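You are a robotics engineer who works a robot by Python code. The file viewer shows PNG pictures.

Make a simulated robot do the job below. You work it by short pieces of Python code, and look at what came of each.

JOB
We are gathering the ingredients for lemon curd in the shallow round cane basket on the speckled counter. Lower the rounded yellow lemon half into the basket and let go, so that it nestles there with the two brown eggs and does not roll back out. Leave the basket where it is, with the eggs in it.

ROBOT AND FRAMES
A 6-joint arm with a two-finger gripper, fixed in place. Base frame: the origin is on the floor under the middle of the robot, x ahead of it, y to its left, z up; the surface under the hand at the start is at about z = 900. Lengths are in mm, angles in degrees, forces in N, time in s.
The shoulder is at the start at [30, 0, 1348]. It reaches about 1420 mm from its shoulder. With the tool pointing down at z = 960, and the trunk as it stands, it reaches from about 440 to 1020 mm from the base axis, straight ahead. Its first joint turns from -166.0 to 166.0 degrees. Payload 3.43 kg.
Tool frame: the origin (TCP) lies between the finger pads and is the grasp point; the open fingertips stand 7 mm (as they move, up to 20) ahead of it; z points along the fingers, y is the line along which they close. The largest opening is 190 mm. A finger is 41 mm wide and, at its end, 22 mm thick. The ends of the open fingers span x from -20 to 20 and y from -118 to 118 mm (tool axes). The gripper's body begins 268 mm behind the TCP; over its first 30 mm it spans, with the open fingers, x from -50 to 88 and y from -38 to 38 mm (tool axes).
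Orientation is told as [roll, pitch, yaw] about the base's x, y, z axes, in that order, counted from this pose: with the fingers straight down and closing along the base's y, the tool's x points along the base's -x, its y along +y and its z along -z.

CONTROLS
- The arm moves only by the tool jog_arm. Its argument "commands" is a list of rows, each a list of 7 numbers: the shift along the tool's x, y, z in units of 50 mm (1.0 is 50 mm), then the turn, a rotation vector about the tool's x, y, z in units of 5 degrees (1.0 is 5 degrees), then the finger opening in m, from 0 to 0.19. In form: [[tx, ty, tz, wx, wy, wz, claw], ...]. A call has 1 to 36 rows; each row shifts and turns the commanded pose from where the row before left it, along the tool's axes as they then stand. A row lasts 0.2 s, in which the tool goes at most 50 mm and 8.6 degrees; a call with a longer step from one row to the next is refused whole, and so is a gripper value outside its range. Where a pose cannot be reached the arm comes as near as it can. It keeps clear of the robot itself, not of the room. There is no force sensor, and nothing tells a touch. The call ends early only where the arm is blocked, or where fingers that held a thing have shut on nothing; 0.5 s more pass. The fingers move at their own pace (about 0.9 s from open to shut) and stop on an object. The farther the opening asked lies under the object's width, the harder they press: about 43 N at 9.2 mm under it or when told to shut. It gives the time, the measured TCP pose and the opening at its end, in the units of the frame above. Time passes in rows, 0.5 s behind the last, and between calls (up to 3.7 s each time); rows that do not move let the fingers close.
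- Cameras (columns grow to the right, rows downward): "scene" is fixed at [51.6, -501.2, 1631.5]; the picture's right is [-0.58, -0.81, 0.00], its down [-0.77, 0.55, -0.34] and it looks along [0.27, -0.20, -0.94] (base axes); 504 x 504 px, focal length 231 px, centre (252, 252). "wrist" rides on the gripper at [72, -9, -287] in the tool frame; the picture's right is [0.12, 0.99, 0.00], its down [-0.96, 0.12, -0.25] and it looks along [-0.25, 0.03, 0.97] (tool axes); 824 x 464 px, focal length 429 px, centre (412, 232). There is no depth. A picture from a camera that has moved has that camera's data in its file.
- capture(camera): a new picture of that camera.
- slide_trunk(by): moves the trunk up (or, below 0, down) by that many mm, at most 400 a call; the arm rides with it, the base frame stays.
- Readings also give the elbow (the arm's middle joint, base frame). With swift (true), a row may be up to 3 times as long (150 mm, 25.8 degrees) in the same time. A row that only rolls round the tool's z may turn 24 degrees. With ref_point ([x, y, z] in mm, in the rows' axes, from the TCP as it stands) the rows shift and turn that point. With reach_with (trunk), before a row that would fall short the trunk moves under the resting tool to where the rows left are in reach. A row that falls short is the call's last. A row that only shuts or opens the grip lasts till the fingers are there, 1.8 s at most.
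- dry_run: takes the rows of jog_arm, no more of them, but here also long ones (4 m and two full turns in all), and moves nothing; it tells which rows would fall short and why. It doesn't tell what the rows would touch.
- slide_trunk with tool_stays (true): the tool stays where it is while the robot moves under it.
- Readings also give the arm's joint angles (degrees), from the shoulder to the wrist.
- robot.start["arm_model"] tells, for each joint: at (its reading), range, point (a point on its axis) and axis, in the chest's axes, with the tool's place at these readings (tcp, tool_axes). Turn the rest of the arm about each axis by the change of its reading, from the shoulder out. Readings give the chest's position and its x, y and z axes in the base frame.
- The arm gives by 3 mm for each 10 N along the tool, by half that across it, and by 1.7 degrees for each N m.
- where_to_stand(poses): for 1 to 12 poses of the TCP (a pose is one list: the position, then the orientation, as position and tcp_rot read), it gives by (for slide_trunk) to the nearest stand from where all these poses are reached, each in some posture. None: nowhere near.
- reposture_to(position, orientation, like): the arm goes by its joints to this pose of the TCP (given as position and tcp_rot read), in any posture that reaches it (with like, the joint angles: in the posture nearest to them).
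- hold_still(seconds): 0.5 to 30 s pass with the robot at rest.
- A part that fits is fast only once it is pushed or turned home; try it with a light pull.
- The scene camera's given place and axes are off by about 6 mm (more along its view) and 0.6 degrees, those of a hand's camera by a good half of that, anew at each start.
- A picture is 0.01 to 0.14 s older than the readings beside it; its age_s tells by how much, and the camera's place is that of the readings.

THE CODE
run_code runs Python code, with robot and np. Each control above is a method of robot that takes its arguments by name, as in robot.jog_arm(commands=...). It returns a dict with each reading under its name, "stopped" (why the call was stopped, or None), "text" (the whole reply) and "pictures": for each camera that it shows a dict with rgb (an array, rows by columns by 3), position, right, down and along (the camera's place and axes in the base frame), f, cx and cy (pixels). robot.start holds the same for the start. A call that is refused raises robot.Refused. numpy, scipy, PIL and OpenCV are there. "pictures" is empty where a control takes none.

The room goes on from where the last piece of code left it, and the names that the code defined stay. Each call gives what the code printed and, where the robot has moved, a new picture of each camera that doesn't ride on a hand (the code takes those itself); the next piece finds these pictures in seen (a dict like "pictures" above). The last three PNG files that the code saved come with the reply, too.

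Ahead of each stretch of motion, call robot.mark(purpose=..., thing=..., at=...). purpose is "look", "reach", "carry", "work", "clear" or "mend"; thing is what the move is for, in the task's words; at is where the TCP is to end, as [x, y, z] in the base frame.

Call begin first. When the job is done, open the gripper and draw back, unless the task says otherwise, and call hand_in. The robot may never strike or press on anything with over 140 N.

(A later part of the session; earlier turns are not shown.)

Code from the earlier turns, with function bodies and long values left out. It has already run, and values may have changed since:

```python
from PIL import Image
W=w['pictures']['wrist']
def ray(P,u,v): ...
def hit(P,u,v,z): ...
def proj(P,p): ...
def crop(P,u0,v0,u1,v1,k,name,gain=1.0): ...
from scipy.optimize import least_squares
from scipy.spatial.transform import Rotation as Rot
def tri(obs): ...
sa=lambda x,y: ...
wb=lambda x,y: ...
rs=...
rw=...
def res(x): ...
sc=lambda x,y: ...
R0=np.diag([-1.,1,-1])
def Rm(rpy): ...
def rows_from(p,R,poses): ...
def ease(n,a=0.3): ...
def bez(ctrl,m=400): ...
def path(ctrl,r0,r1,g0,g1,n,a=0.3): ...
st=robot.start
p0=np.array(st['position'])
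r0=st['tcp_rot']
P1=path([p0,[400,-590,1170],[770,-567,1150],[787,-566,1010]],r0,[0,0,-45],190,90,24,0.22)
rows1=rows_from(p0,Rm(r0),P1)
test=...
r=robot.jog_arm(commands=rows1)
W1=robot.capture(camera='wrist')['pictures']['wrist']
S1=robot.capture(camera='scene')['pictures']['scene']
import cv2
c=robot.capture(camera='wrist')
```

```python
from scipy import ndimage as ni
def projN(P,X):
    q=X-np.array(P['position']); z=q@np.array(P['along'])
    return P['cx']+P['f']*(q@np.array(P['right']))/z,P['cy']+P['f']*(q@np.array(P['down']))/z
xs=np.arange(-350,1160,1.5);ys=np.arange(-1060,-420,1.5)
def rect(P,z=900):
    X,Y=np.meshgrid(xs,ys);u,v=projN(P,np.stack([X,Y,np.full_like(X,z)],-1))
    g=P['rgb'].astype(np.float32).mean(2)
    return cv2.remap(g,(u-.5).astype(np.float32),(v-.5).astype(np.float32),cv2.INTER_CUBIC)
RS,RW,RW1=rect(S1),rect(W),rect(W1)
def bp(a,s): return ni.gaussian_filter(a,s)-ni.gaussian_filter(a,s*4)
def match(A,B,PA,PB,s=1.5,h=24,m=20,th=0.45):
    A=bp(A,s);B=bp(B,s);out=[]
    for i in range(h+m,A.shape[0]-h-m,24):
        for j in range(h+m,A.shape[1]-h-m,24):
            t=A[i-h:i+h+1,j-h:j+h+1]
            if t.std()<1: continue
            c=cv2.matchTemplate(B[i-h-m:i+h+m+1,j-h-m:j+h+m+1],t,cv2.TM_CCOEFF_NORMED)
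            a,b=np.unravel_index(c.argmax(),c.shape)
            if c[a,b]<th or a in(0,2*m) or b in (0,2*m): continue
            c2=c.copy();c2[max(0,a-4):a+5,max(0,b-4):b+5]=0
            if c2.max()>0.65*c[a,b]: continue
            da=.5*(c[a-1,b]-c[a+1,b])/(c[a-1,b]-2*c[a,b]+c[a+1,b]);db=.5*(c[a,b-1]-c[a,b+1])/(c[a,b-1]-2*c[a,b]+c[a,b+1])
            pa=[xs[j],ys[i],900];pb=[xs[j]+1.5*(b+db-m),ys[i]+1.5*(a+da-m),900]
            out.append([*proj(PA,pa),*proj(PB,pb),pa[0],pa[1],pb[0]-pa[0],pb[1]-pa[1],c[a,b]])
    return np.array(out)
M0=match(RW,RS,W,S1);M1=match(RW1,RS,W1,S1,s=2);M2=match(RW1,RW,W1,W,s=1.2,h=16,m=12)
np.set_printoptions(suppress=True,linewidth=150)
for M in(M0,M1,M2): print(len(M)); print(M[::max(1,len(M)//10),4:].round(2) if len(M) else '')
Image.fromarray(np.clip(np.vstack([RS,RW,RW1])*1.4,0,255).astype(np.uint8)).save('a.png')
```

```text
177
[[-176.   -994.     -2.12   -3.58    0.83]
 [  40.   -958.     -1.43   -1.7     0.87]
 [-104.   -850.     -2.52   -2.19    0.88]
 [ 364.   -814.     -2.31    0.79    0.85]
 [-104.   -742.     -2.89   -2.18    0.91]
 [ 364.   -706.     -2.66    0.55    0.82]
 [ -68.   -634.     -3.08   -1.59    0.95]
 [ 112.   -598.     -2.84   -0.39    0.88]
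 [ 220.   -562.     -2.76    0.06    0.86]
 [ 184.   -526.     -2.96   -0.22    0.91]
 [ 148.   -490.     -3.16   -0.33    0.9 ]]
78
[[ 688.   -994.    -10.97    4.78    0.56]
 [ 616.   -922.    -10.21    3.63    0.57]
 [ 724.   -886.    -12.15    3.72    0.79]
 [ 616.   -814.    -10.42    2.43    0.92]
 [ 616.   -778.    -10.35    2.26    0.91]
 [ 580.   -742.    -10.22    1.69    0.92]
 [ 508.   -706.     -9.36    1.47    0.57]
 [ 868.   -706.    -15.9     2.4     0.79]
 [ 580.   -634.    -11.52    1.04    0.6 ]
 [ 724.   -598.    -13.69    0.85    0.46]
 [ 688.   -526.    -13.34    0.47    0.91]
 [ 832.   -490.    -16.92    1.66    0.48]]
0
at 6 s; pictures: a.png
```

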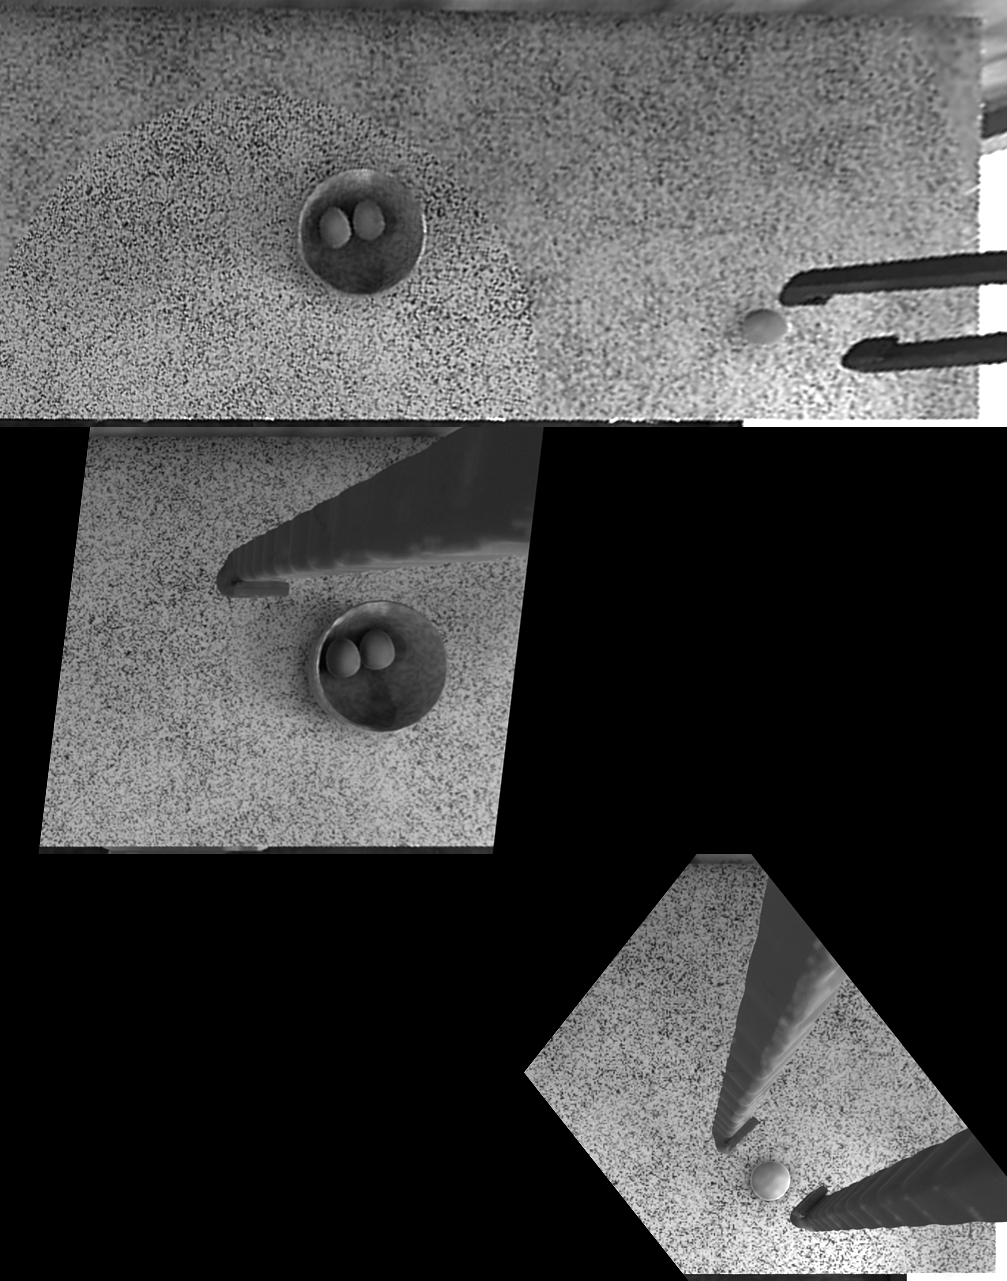

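```python
def adj(P,x):
    C=np.stack([P['right'],P['down'],P['along']],1)
    C2=C@Rot.from_rotvec(np.radians(x[3:6])).as_matrix()
    Q=dict(P);Q['position']=np.array(P['position'])+C@x[:3];Q['right'],Q['down'],Q['along']=C2.T;return Q
def hitN(P,uv,z):
    d=P['along']+np.outer((uv[:,0]-P['cx'])/P['f'],P['right'])+np.outer((uv[:,1]-P['cy'])/P['f'],P['down'])
    return P['position']+d*((z-P['position'][2])/d[:,2])[:,None]
p1=np.array(r['position']);R1=Rm(r['tcp_rot'])
def cams(x): return adj(S1,x[:6]),adj(adj(W,x[12:18]),x[6:12]),adj(adj(W1,x[18:24]),x[6:12])
def res(x):
    s,a,b=cams(x);z=900+x[24];o=[]
    for M,P in((M0,a),(M1,b)):
        u,v=projN(s,hitN(P,M[:,:2],z));o+=[(u-M[:,2])/.15,(v-M[:,3])/.15]
    o+=[x[:6]/[4,4,8,.4,.4,.4],x[6:12]/[2.2,2.2,4.4,.22,.22,.22],x[12:18]/[.7,.7,.7,.08,.08,.08],x[18:24]/[.7,.7,.7,.08,.08,.08],[x[24]/6]]
    o.append((proj(adj(W1,x[6:12]),p1+R1@[0,0,-20])-[409.1,239.0])/[1,3])
    return np.concatenate(o)
f=least_squares(res,np.zeros(25),loss='soft_l1');X=f.x
print(X.round(2),np.std(f.fun));print(np.sqrt(np.diag(np.linalg.inv(f.jac.T@f.jac))).round(2))
Sc,Wc,W1c=cams(X);zc=900+X[24]
print('egg1',tri([(Sc,*sa(497,385)),(Wc,*wb(371,460))]))
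print('egg2',tri([(Sc,*sa(577,548)),(Wc,*wb(434,278))]))
def res2(x):
    return [np.hypot(*(hit(P,u,v,x[2])[:2]-x[:2]))-x[3] for P,pts in((Sc,rs),(Wc,rw)) for u,v in pts]
print('rim',least_squares(res2,[180,-697,950,90]).x)
lw=np.array([(550,400),(600,265),(680,205),(780,185),(900,225),(965,310),(987,400),(945,530),(860,600),(770,627),(660,595),(580,510)])/7+[310,160]
H=hitN(W1c,lw,zc+3);g=least_squares(lambda x:np.hypot(H[:,0]-x[0],H[:,1]-x[1])-x[2],[800,-570,29]);print('lemon',g.x,g.fun.round(1))
for p in [(255,400),(400,250),(575,410),(410,548),(300,500),(520,500),(300,290),(340,262),(510,290)]:
    o,d=ray(Sc,*sc(*p));q=np.r_[g.x[:2],zc]-o;n=-(q-d*(q@d));print(p,np.linalg.norm(n).round(1),n.round(1),(hit(Sc,*sc(*p),zc)[:2]-g.x[:2]).round(1))
for y in(-50,50):
  for xx in(-20,0,20): print(y,xx,((proj(Sc,p1+R1@[xx,y,17])-[110,120])*14).round())
```

```text
[-1.27  1.48 -2.63  0.44 -0.29  0.33  1.31  0.71 -0.59 -0.11  0.06 -0.   -0.09  0.26 -0.57 -0.04 -0.06  0.01 -0.07 -0.23  0.54  0.03  0.04 -0.01
 -1.97] 1.1728186221688062
[1.33 1.48 3.47 0.05 0.05 0.1  0.78 1.38 3.37 0.08 0.08 0.11 0.69 0.75 0.85 0.08 0.08 0.06 0.7  0.74 0.83 0.07 0.08 0.06 3.25]
egg1 (array([ 202.02681709, -720.30704653,  927.01128446]), [array([ 0.1, -0.1]), array([ 0.3, -0.2])])
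egg2 (array([ 153.61021528, -709.02209161,  926.73630776]), [array([ 0. , -0.1]), array([ 0.3, -0.2])])
rim [ 183.92292513 -690.23186269  968.88276373   88.51592942]
lemon [ 806.75662046 -569.76511731   30.23625645] [-0.4 -0.   0.1  0.4  0.5 -0.4 -0.4 -0.3 -0.1  1.   0.2 -0.6]
(255, 400) 32.1 [13.6 26.1 12.8] [27.2 25.3]
(400, 250) 32.6 [ 19.4 -13.2  22.7] [ 44.1 -15.9]
(575, 410) 27.5 [ -8.  -25.9  -4.7] [-12.8 -25.3]
(410, 548) 23.4 [-11.3  16.3 -12.4] [-23.7  17.2]
(300, 500) 29.4 [ 0.7 29.3 -1. ] [-0.3 29.4]
(520, 500) 19.8 [-13.5  -7.2 -12.6] [-26.   -5.9]
(300, 290) 32.5 [21.7  7.3 23. ] [46.9  5.2]
(340, 262) 32.8 [22.  -2.1 24.3] [48.5 -4.6]
(510, 290) 31.3 [  8.4 -27.3  12.6] [ 21.8 -29.1]
-50 -20 [737. 315.]
-50 0 [714. 375.]
-50 20 [690. 437.]
50 -20 [361. 267.]
50 0 [335. 326.]
50 20 [309. 387.]
at 6 s; pictures: none, as the robot has not moved
```

```python
G=np.array([808,-571,921.5])
robot.mark(purpose='reach',thing='lemon half',at=G.tolist())
P2=path([p1,[808,-571,985],G],r['tcp_rot'],[0,0,-45],90,80,7,0.35)
r2=robot.jog_arm(commands=rows_from(p1,R1,P2));print(r2['text'],r2['stopped'])
W2=robot.capture(camera='wrist')['pictures']['wrist']
S2=robot.capture(camera='scene')['pictures']['scene']
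crop(W2,310,160,520,290,7,'a.png',1.6)
crop(S2,120,130,190,190,14,'b.png',1.8)
```

```text
time_s: 7.7
position: [807.5, -571.8, 919.3]
tcp_rot: [0.1, 0.0, -45.1]
finger_gap: 81.9
joint angles: [36.4, 72.0, 0.0, 43.5, 0.0, 64.5, 8.8]
elbow: [478.0, -330.9, 1479.4]
joints allow a turn about the tool's z of: [160.0, -180.0]
trunk travel left (down, up): [-325.0, 115.0]
chest position: [0.9, -0.7, 1347.9]
chest axes: [[1.0, -0.0001, -0.0012], [0.0001, 1.0, 0.0001], [0.0012, -0.0001, 1.0]] None
at 8 s; pictures: scene, a.png, b.png
```

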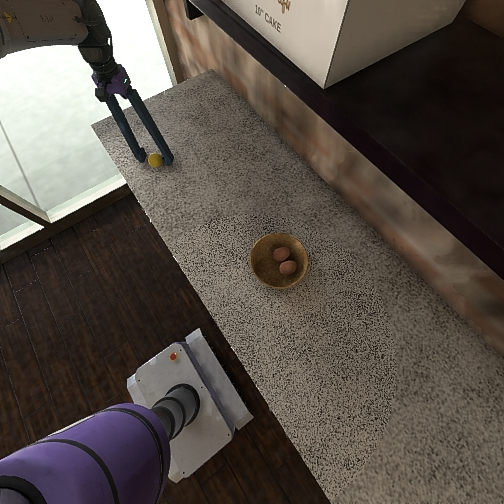

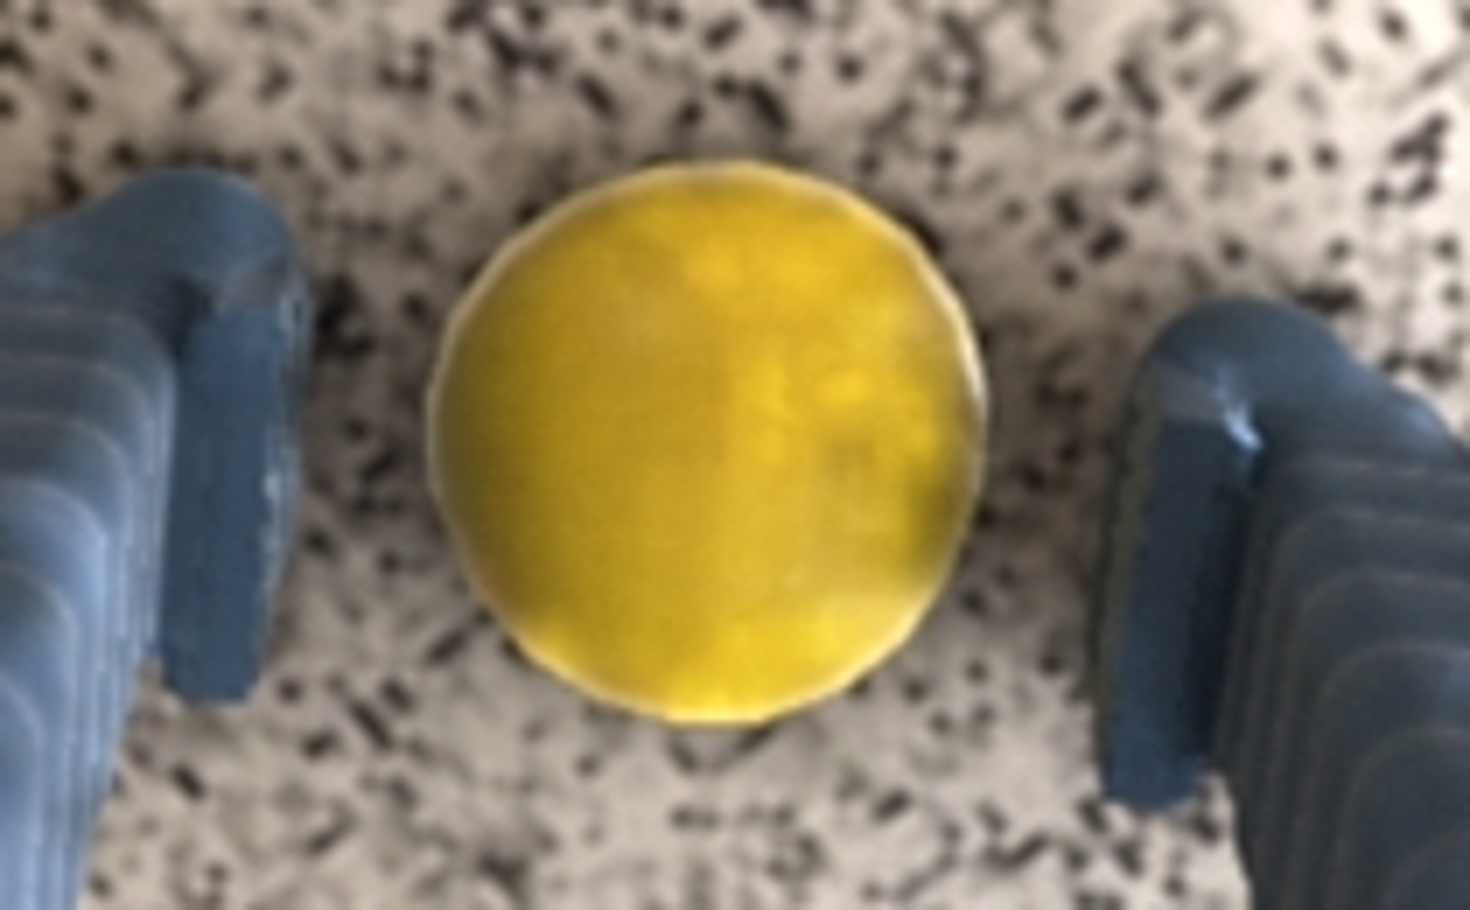

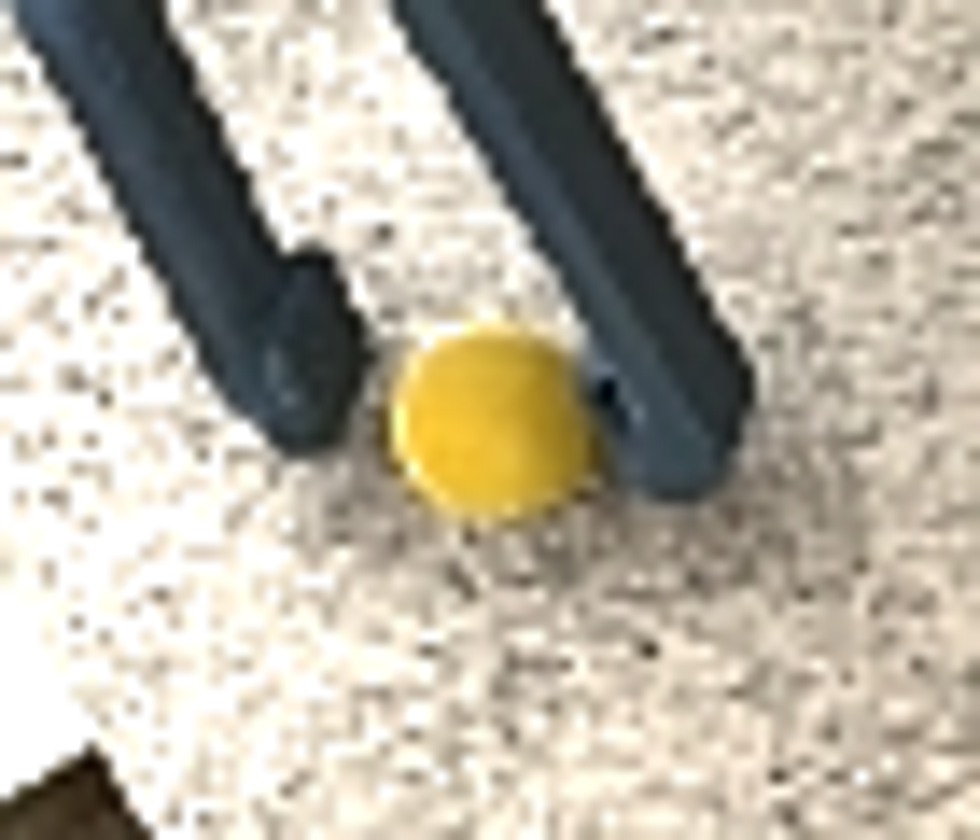

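```python
robot.mark(purpose='reach',thing='lemon half',at=r2['position'])
r3=robot.jog_arm(commands=[[0,0,0,0,0,0,0.052]]);print(r3['text'],r3['stopped'])
W3=robot.capture(camera='wrist')['pictures']['wrist']
crop(W3,310,160,520,290,7,'a.png',1.6)
```

```text
time_s: 8.3
position: [807.6, -571.4, 919.6]
tcp_rot: [-0.1, 0.0, -45.2]
finger_gap: 56.2
joint angles: [36.3, 72.0, 0.0, 43.5, 0.0, 64.5, 8.8]
elbow: [478.0, -330.9, 1479.4]
joints allow a turn about the tool's z of: [160.0, -180.0]
trunk travel left (down, up): [-325.0, 115.0]
chest position: [0.7, -0.7, 1347.9]
chest axes: [[1.0, 0.0, -0.0011], [0.0, 1.0, 0.0001], [0.0011, -0.0001, 1.0]] None
at 8 s; pictures: scene, a.png
```

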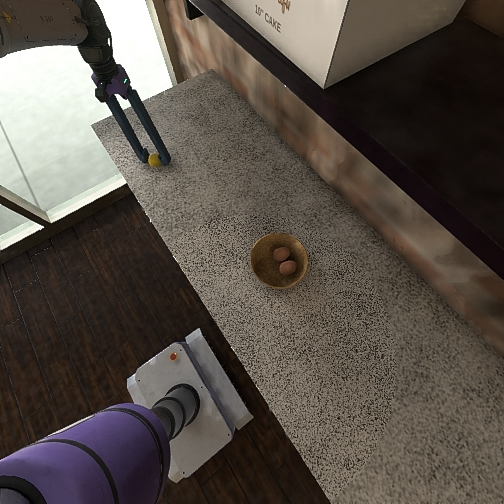

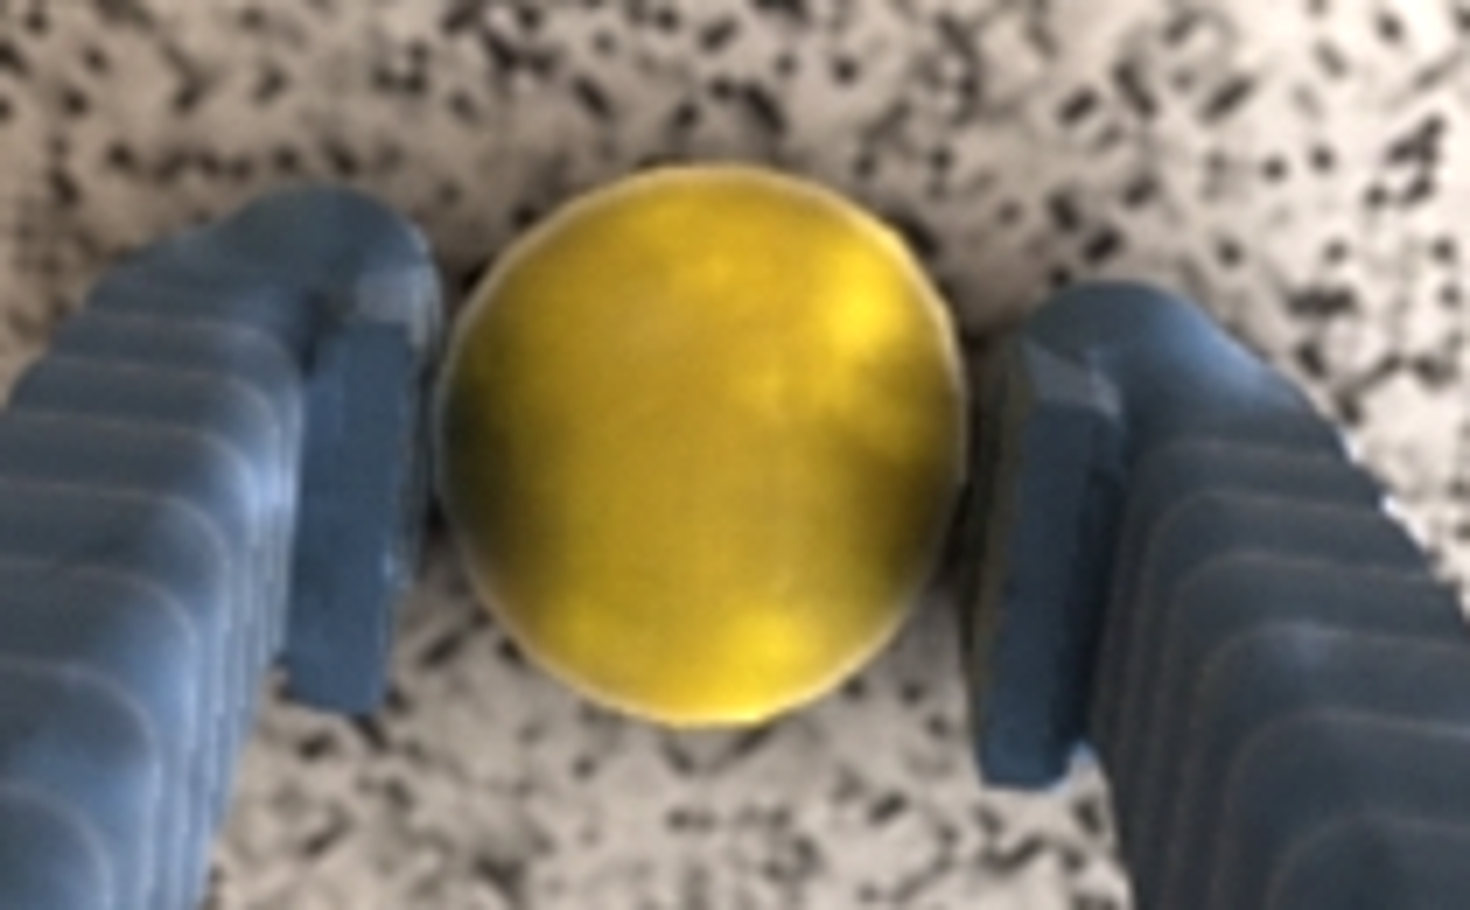

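```python
S3=seen['scene']
crop(S3,30,0,190,130,8,'a.png',2.0)
crop(S3,330,0,504,180,6,'b.png',4.0)
p3=np.array(r3['position']);R3=Rm([0,0,-45.13])
for h in (268,345,415):
    q=p3+[0,0,h]; print(h,((proj(Sc,q)-[30,0])*8).round(),[((proj(Sc,q+R3@d)-[30,0])*8).round() for d in ([-60,0,0],[0,-60,0],[0,60,0])])
print('wall',hit(Sc,428,283,zc),hit(Sc,213,69,zc))
for z in (1405,1415,1425):print(hit(Sc,460,15,z).round(),hit(Sc,365,132.5,z).round())
```

```text
268 [690. 699.] [array([750., 585.]), array([853., 717.]), array([528., 681.])]
345 [551. 448.] [array([623., 329.]), array([735., 467.]), array([370., 429.])]
415 [392. 158.] [array([479.,  36.]), array([598., 177.]), array([189., 139.])]
wall [ -146.11821549 -1049.36110601   898.02699886] [ 1140.88724413 -1047.96795124   898.02699886]
[  258. -1076.  1405.] [ 167. -762. 1405.]
[  249. -1051.  1415.] [ 162. -750. 1415.]
[  240. -1026.  1425.] [ 157. -739. 1425.]
at 8 s; pictures: a.png, b.png
```

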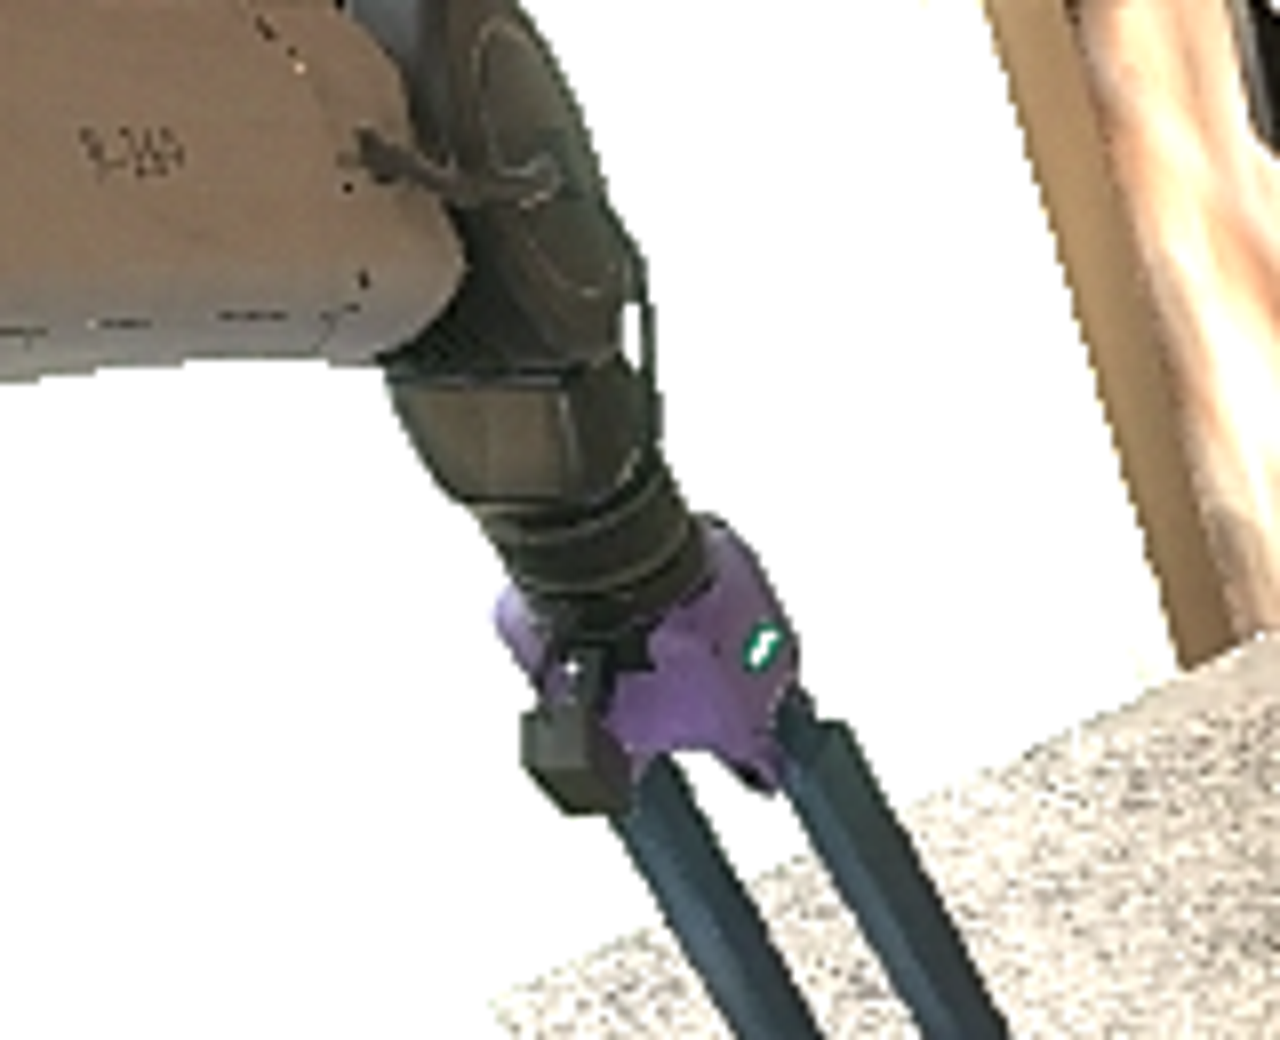

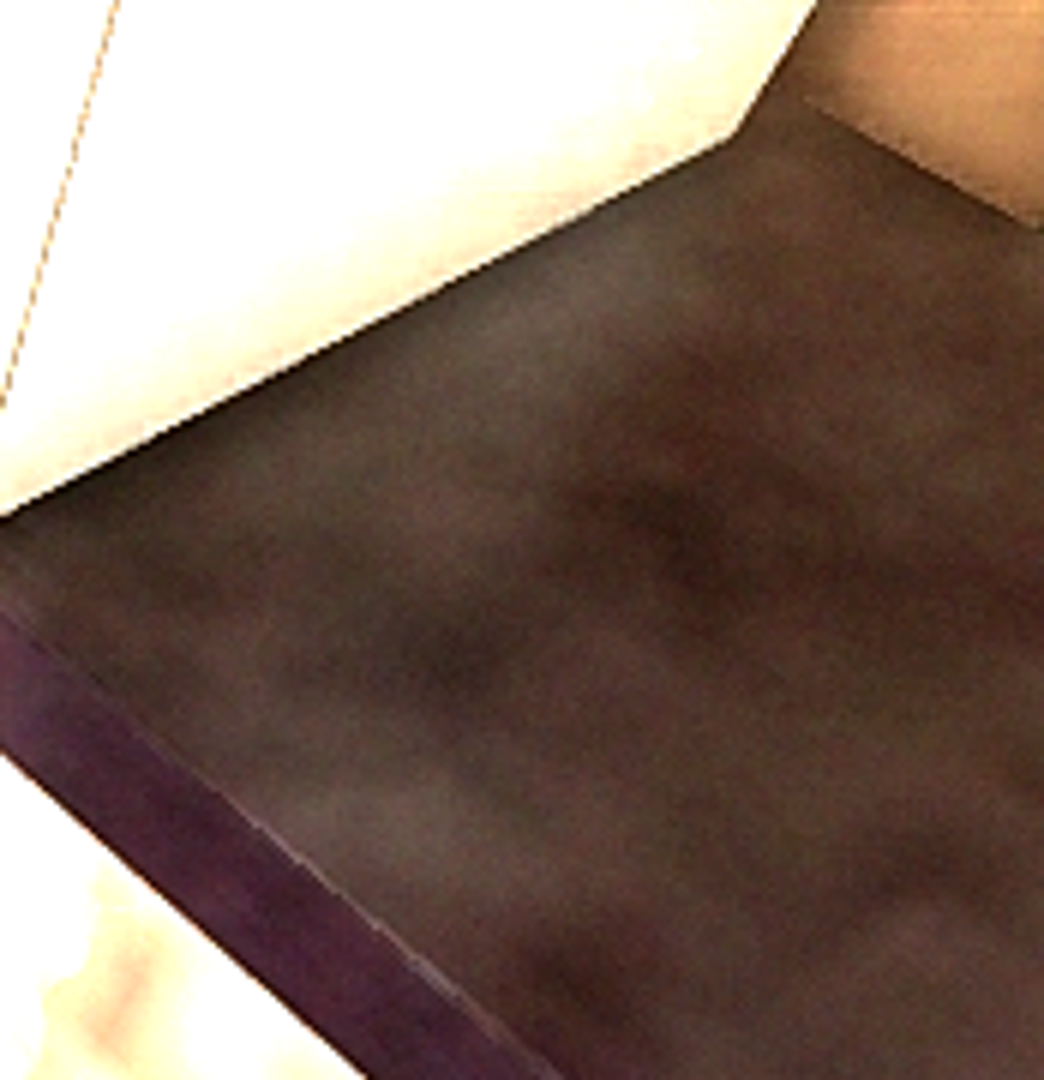

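```python
robot.mark(purpose='carry',thing='lemon half',at=[188,-661,932])
P3=path([p3,p3+[0,0,150],[560,-600,1075],[215,-645,1095],[188,-658,1020]],[0,0,-45.13],[0,-5,-103],52,52,22,0.28)
rows3=rows_from(p3,R3,P3)
assert max(np.linalg.norm(x[:3]) for x in rows3)<1
assert all(q[2]>1015 for q,_,_ in P3 if q[0]<380)
r4=robot.jog_arm(commands=rows3);print(r4['text'],r4['stopped'])
W4=robot.capture(camera='wrist')['pictures']['wrist']
Image.fromarray(np.clip(W4['rgb']*1.6,0,255).astype(np.uint8)).resize((1648,928),Image.BICUBIC).save('w.png')
crop(W4,270,120,560,410,4,'a.png',2.0)
```

```text
time_s: 13.8
position: [189.5, -658.6, 1021.5]
tcp_rot: [0.0, -5.1, -102.9]
finger_gap: 52.0
joint angles: [75.1, 37.0, 0.0, 111.1, -5.1, 27.4, 32.3]
elbow: [127.3, -366.5, 1777.1]
joints allow a turn about the tool's z of: [140.0, -200.0]
trunk travel left (down, up): [-325.0, 115.0]
chest position: [1.1, -0.8, 1347.0]
chest axes: [[1.0, 0.0, -0.0004], [0.0, 1.0, 0.0002], [0.0004, -0.0002, 1.0]] None
at 14 s; pictures: scene, w.png, a.png
```

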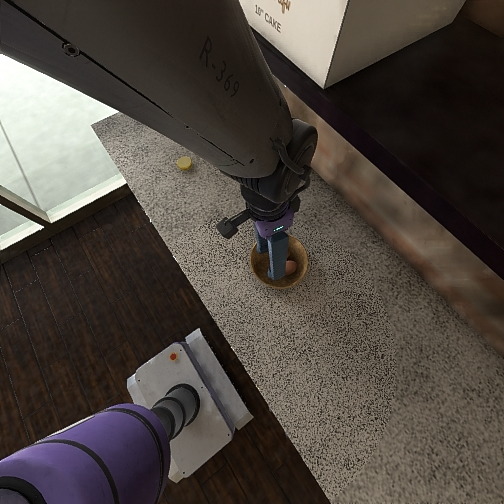

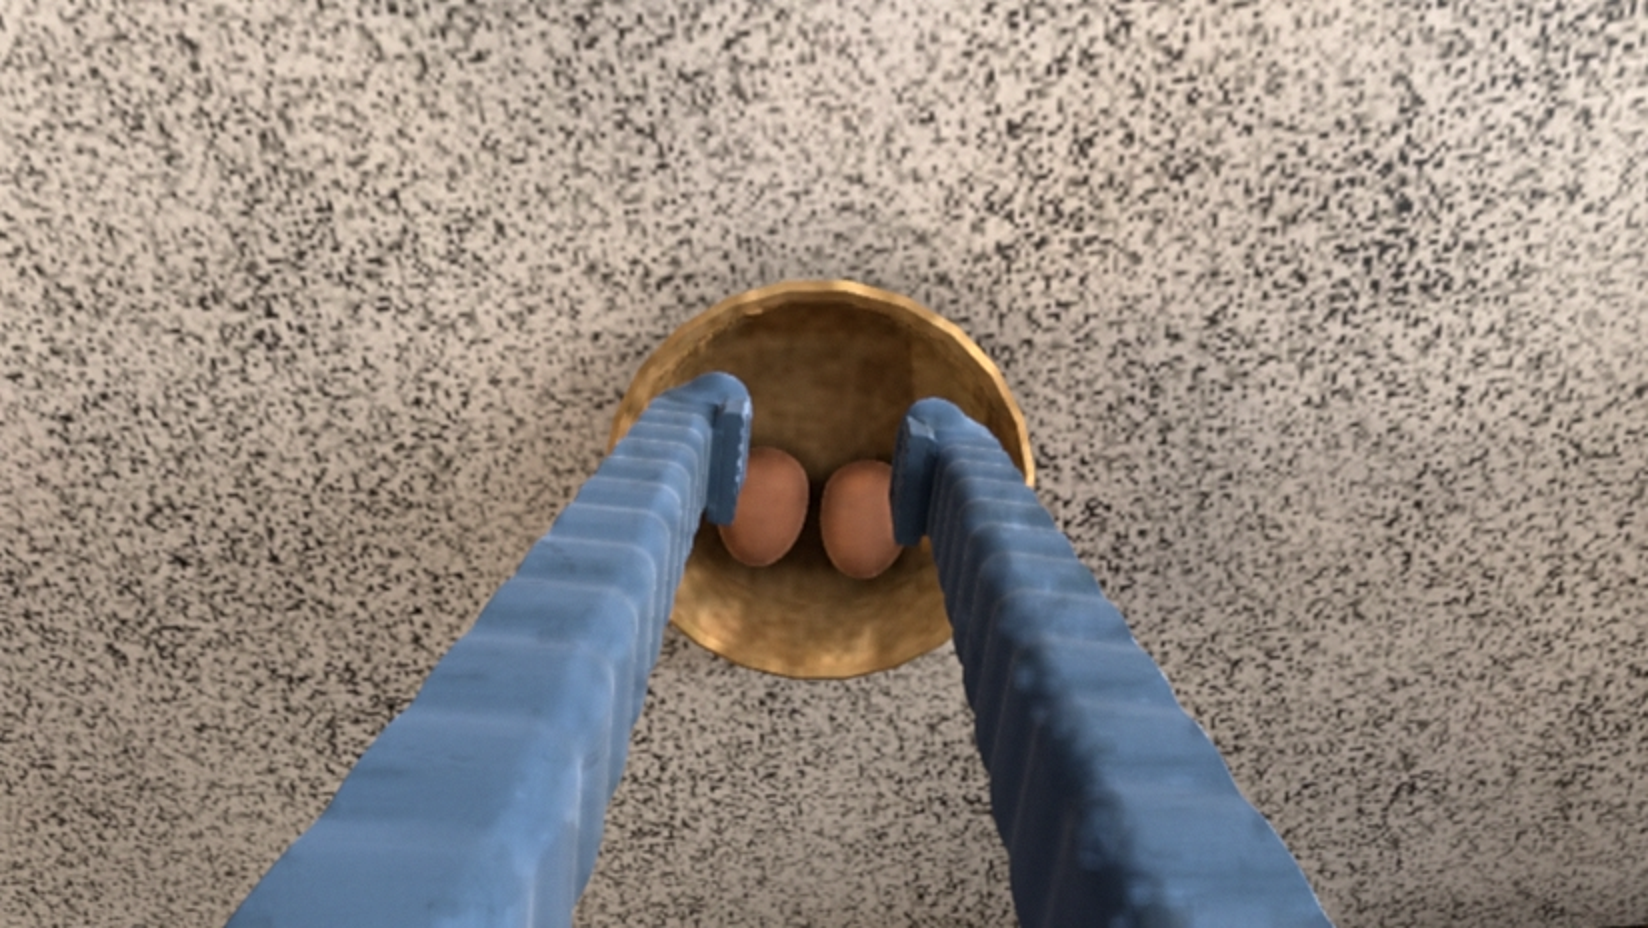

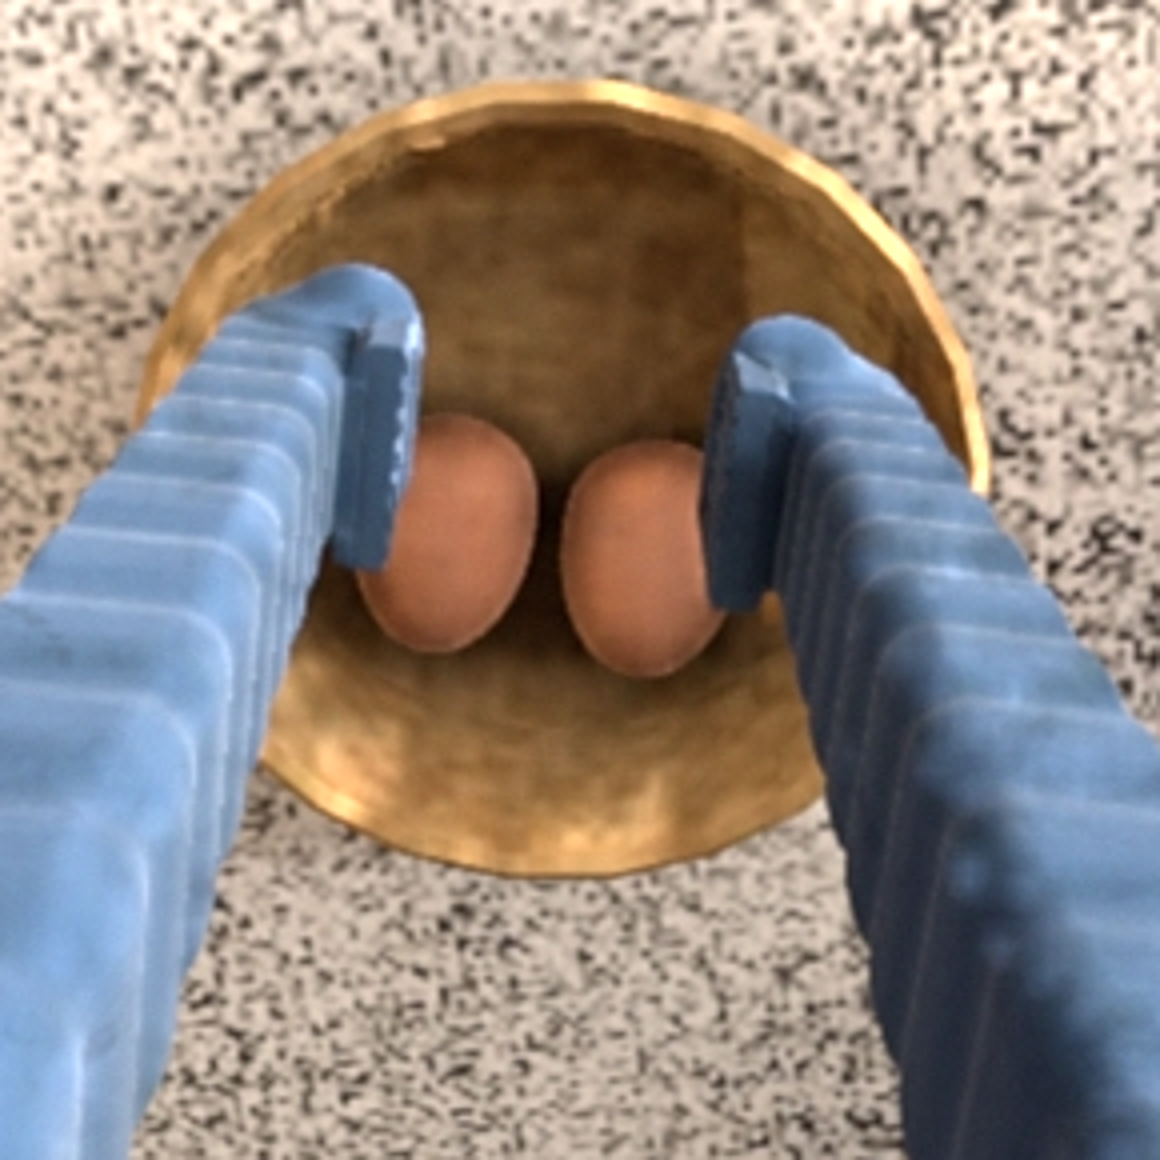

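```python
S4=robot.capture(camera='scene')['pictures']['scene']
acc=[S4['rgb'].astype(float)]+[robot.capture(camera='scene')['pictures']['scene']['rgb'].astype(float) for i in range(2)]
def ycen(a):
    b=a[140:190,160:210];m=(b[...,0]+b[...,1])/2-b[...,2]>40;v,u=np.nonzero(m);return u.mean()+160.5,v.mean()+140.5,m.sum()
print(ycen(seen['scene']['rgb'].astype(float)),[ycen(a) for a in acc])
crop(S4,164,144,204,184,20,'a.png',1.4)
u,v,_=ycen(acc[-1])
for z in (915,922,930):print(hit(Sc,u,v,z))
```

```text
(np.float64(184.5875), np.float64(163.59375), np.int64(160)) [(np.float64(184.6304347826087), np.float64(163.57453416149067), np.int64(161)), (np.float64(184.5875), np.float64(163.59375), np.int64(160)), (np.float64(184.5875), np.float64(163.59375), np.int64(160))]
[ 715.90219266 -651.0085496   915.        ]
[ 709.4191389 -649.5260117  922.       ]
[ 702.0099346  -647.83168267  930.        ]
at 14 s; pictures: a.png
```

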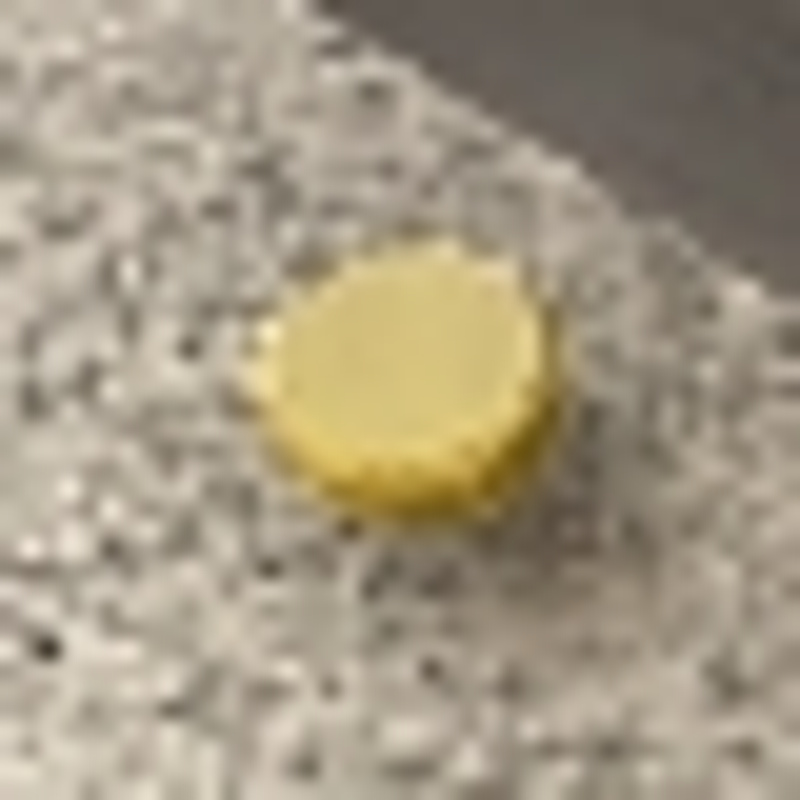

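```python
for x,y in((530,10),(600,177),(650,270),(770,570)):
    o,d=ray(Sc,30+x/8,y/8);e=(o+d*(807-o[0])/d[0]-p3).round();print(e);assert e[1]>-75
p4=np.array(r4['position']);R4=Rm([0,-5.05,-102.95])
robot.mark(purpose='mend',thing='lemon half',at=[708,-649,930])
P4=path([p4,[260,-645,1070],[690,-640,1080],[708,-649,995]],[0,-5.05,-102.95],[0,0,-55],52,88,17,0.28)
P4=[(q,Q,min(88,52+6*(i+1))) for i,(q,Q,g) in enumerate(P4)]
rows4=rows_from(p4,R4,P4)
assert max(np.linalg.norm(x[:3]) for x in rows4)<1
r5=robot.jog_arm(commands=rows4);print(r5['text'],r5['stopped'])
W5=robot.capture(camera='wrist')['pictures']['wrist']
S5=robot.capture(camera='scene')['pictures']['scene']
crop(W5,310,160,520,290,7,'a.png',1.3)
crop(S5,164,144,204,184,20,'b.png',1.2)
```

```text
[ -1. -52. 432.]
[ -1. -50. 397.]
[ -1. -51. 375.]
[ -1. -45. 294.]
time_s: 18.3
position: [706.3, -650.2, 992.9]
tcp_rot: [-0.1, -0.1, -55.3]
finger_gap: 88.1
joint angles: [43.9, 63.7, 0.0, 52.4, -0.1, 63.8, 11.4]
elbow: [413.9, -366.5, 1561.4]
joints allow a turn about the tool's z of: [160.0, -180.0]
trunk travel left (down, up): [-325.0, 115.0]
chest position: [1.9, -0.8, 1348.0]
chest axes: [[1.0, 0.0, -0.001], [0.0, 1.0, 0.0001], [0.001, -0.0001, 1.0]] None
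at 18 s; pictures: scene, a.png, b.png
```

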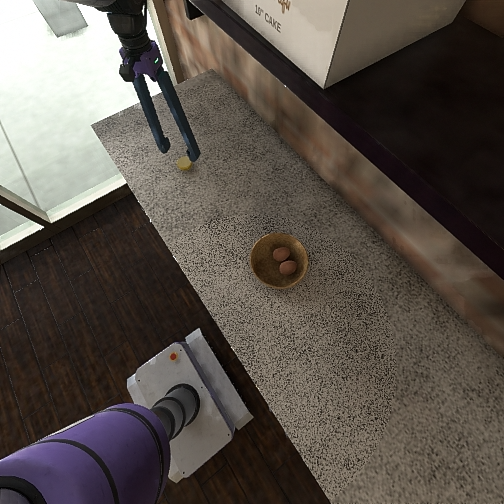

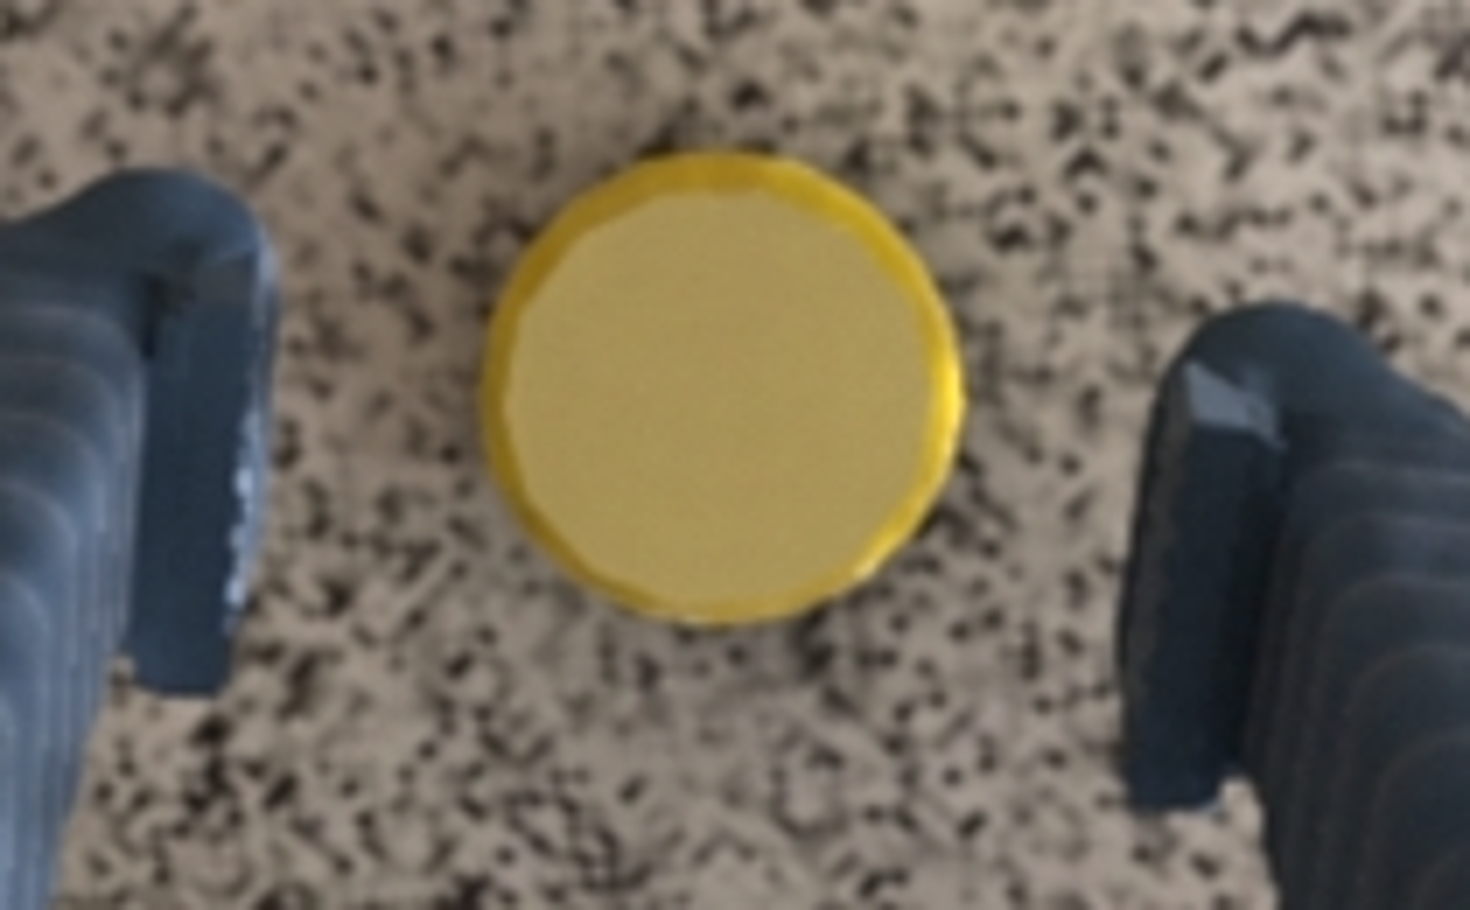

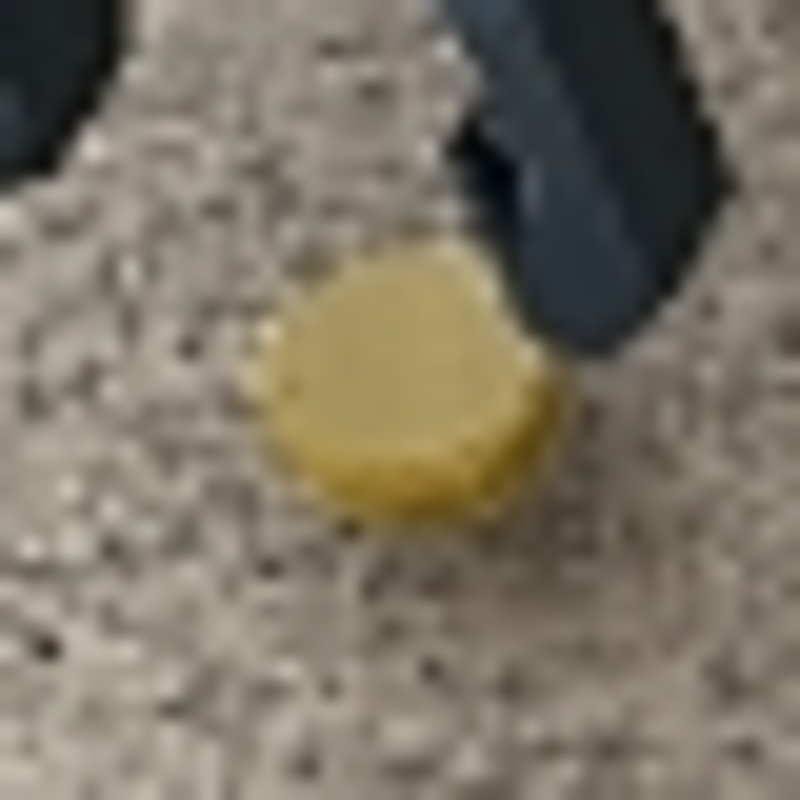

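```python
W5c=adj(W5,X[6:12]);W4c=adj(W4,X[6:12])
print('face',tri([(W5c,310+722/7,160+396/7),(Sc,164+408/20,144+355/20)]))
ol=np.array([(480,390),(520,255),(610,175),(720,148),(850,190),(930,280),(968,400),(930,520),(860,585),(720,626),(600,592),(515,510)])/7+[310,160]
for z in (920,925,930):
    H=hitN(W5c,ol,z);g=least_squares(lambda x:np.hypot(H[:,0]-x[0],H[:,1]-x[1])-x[2],[700,-650,29]);print(z,g.x.round(1))
w4=lambda x,y:(270+x/4,120+y/4)
r4p=[w4(*p) for p in [(137,420),(185,285),(320,145),(420,98),(600,80),(810,155),(910,245),(990,470),(822,800),(700,860),(560,880),(400,852),(262,768)]]
def res3(x): return [np.hypot(*(hit(P,u,v,x[2])[:2]-x[:2]))-x[3] for P,pts in((Sc,rs),(Wc,rw),(W4c,r4p)) for u,v in pts]
g=least_squares(res3,[180,-697,950,90]);print('rim',g.x.round(1),g.fun.round(1))
print('egg1',tri([(Sc,*sa(497,385)),(Wc,*wb(371,460)),(W4c,*w4(652,558))]))
print('egg2',tri([(Sc,*sa(577,548)),(Wc,*wb(434,278)),(W4c,*w4(447,533))]))
for p in [(460,413),(432,654),(539,505),(665,439),(645,679),(559,555)]:print(p,hit(W4c,*w4(*p),927).round(1))
for p in [(480,78),(620,100),(720,160)]:
    print([(z,round(np.hypot(*(hit(Wc,*wb(*p),z)[:2]-g.x[:2])))) for z in (960,945,930,915,900)])
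```

```text
face (array([ 710.84102763, -651.98047371,  929.10978135]), [array([ 0.1, -0.2]), array([ 0., -0.])])
920 [ 712.  -653.4   30. ]
925 [ 711.3 -652.6   29.6]
930 [ 710.5 -651.7   29.2]
rim [ 183.6 -690.4  970.1   88.5] [-0.9  1.7  1.1 -0.1  0.2  0.1 -0.6 -0.2  1.   1.5  1.5 -0.  -0.6  0.1 -0.6 -0.3 -0.1 -1.1 -1.6  0.2  0.9 -0.9 -1.3 -1.2 -3.3 -0.6 -0.6 -0.3 -0.1
 -0.2 -0.1  0.6  0.7  1.3  1.2  0.8  1.   0.7]
egg1 (array([ 201.84321363, -720.49459107,  927.90142665]), [array([ 0.2, -0.2]), array([0.1, 0. ]), array([-0.3, -0.8])])
egg2 (array([ 154.05888537, -709.64540687,  926.24196775]), [array([ 0.1, -0.3]), array([-0.1, -0.1]), array([-0.6, -1. ])])
(460, 413) [ 161.4 -681.2  927. ]
(432, 654) [ 146.9 -741.4  927. ]
(539, 505) [ 177.  -705.6  927. ]
(665, 439) [ 207.7 -692.4  927. ]
(645, 679) [ 197.5 -753.3  927. ]
(559, 555) [ 180.2 -718.7  927. ]
[(960, 94), (945, 88), (930, 83), (915, 77), (900, 71)]
[(960, 95), (945, 89), (930, 83), (915, 77), (900, 70)]
[(960, 93), (945, 87), (930, 82), (915, 76), (900, 70)]
at 18 s; pictures: none, as the robot has not moved
```

```python
p5=np.array(r5['position']);R5=Rm([-0.05,-0.05,-55.2])
G=np.array([712,-653.6,927])
robot.mark(purpose='mend',thing='lemon half',at=G.tolist())
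P5=path([p5,[712,-653.6,975],G],[-0.05,-0.05,-55.2],[0,0,-55.2],88,78,6,0.35)
r6=robot.jog_arm(commands=rows_from(p5,R5,P5)+[[0,0,0,0,0,0,0.070],[0,0,0,0,0,0,0.048]]);print(r6['text'],r6['stopped'])
W6=robot.capture(camera='wrist')['pictures']['wrist']
S6=robot.capture(camera='scene')['pictures']['scene']
crop(W6,310,160,520,290,7,'a.png',1.3)
crop(S6,154,134,214,194,14,'b.png',1.4)
```

```text
time_s: 20.7
position: [713.0, -652.9, 928.7]
tcp_rot: [-0.2, 0.0, -54.8]
finger_gap: 57.1
joint angles: [43.7, 68.3, 0.0, 51.1, -0.1, 60.5, 11.1]
elbow: [425.7, -376.8, 1518.0]
joints allow a turn about the tool's z of: [160.0, -180.0]
trunk travel left (down, up): [-325.0, 115.0]
chest position: [1.7, -0.8, 1348.0]
chest axes: [[1.0, 0.0, -0.0009], [0.0, 1.0, 0.0001], [0.0009, -0.0001, 1.0]] None
at 21 s; pictures: scene, a.png, b.png
```

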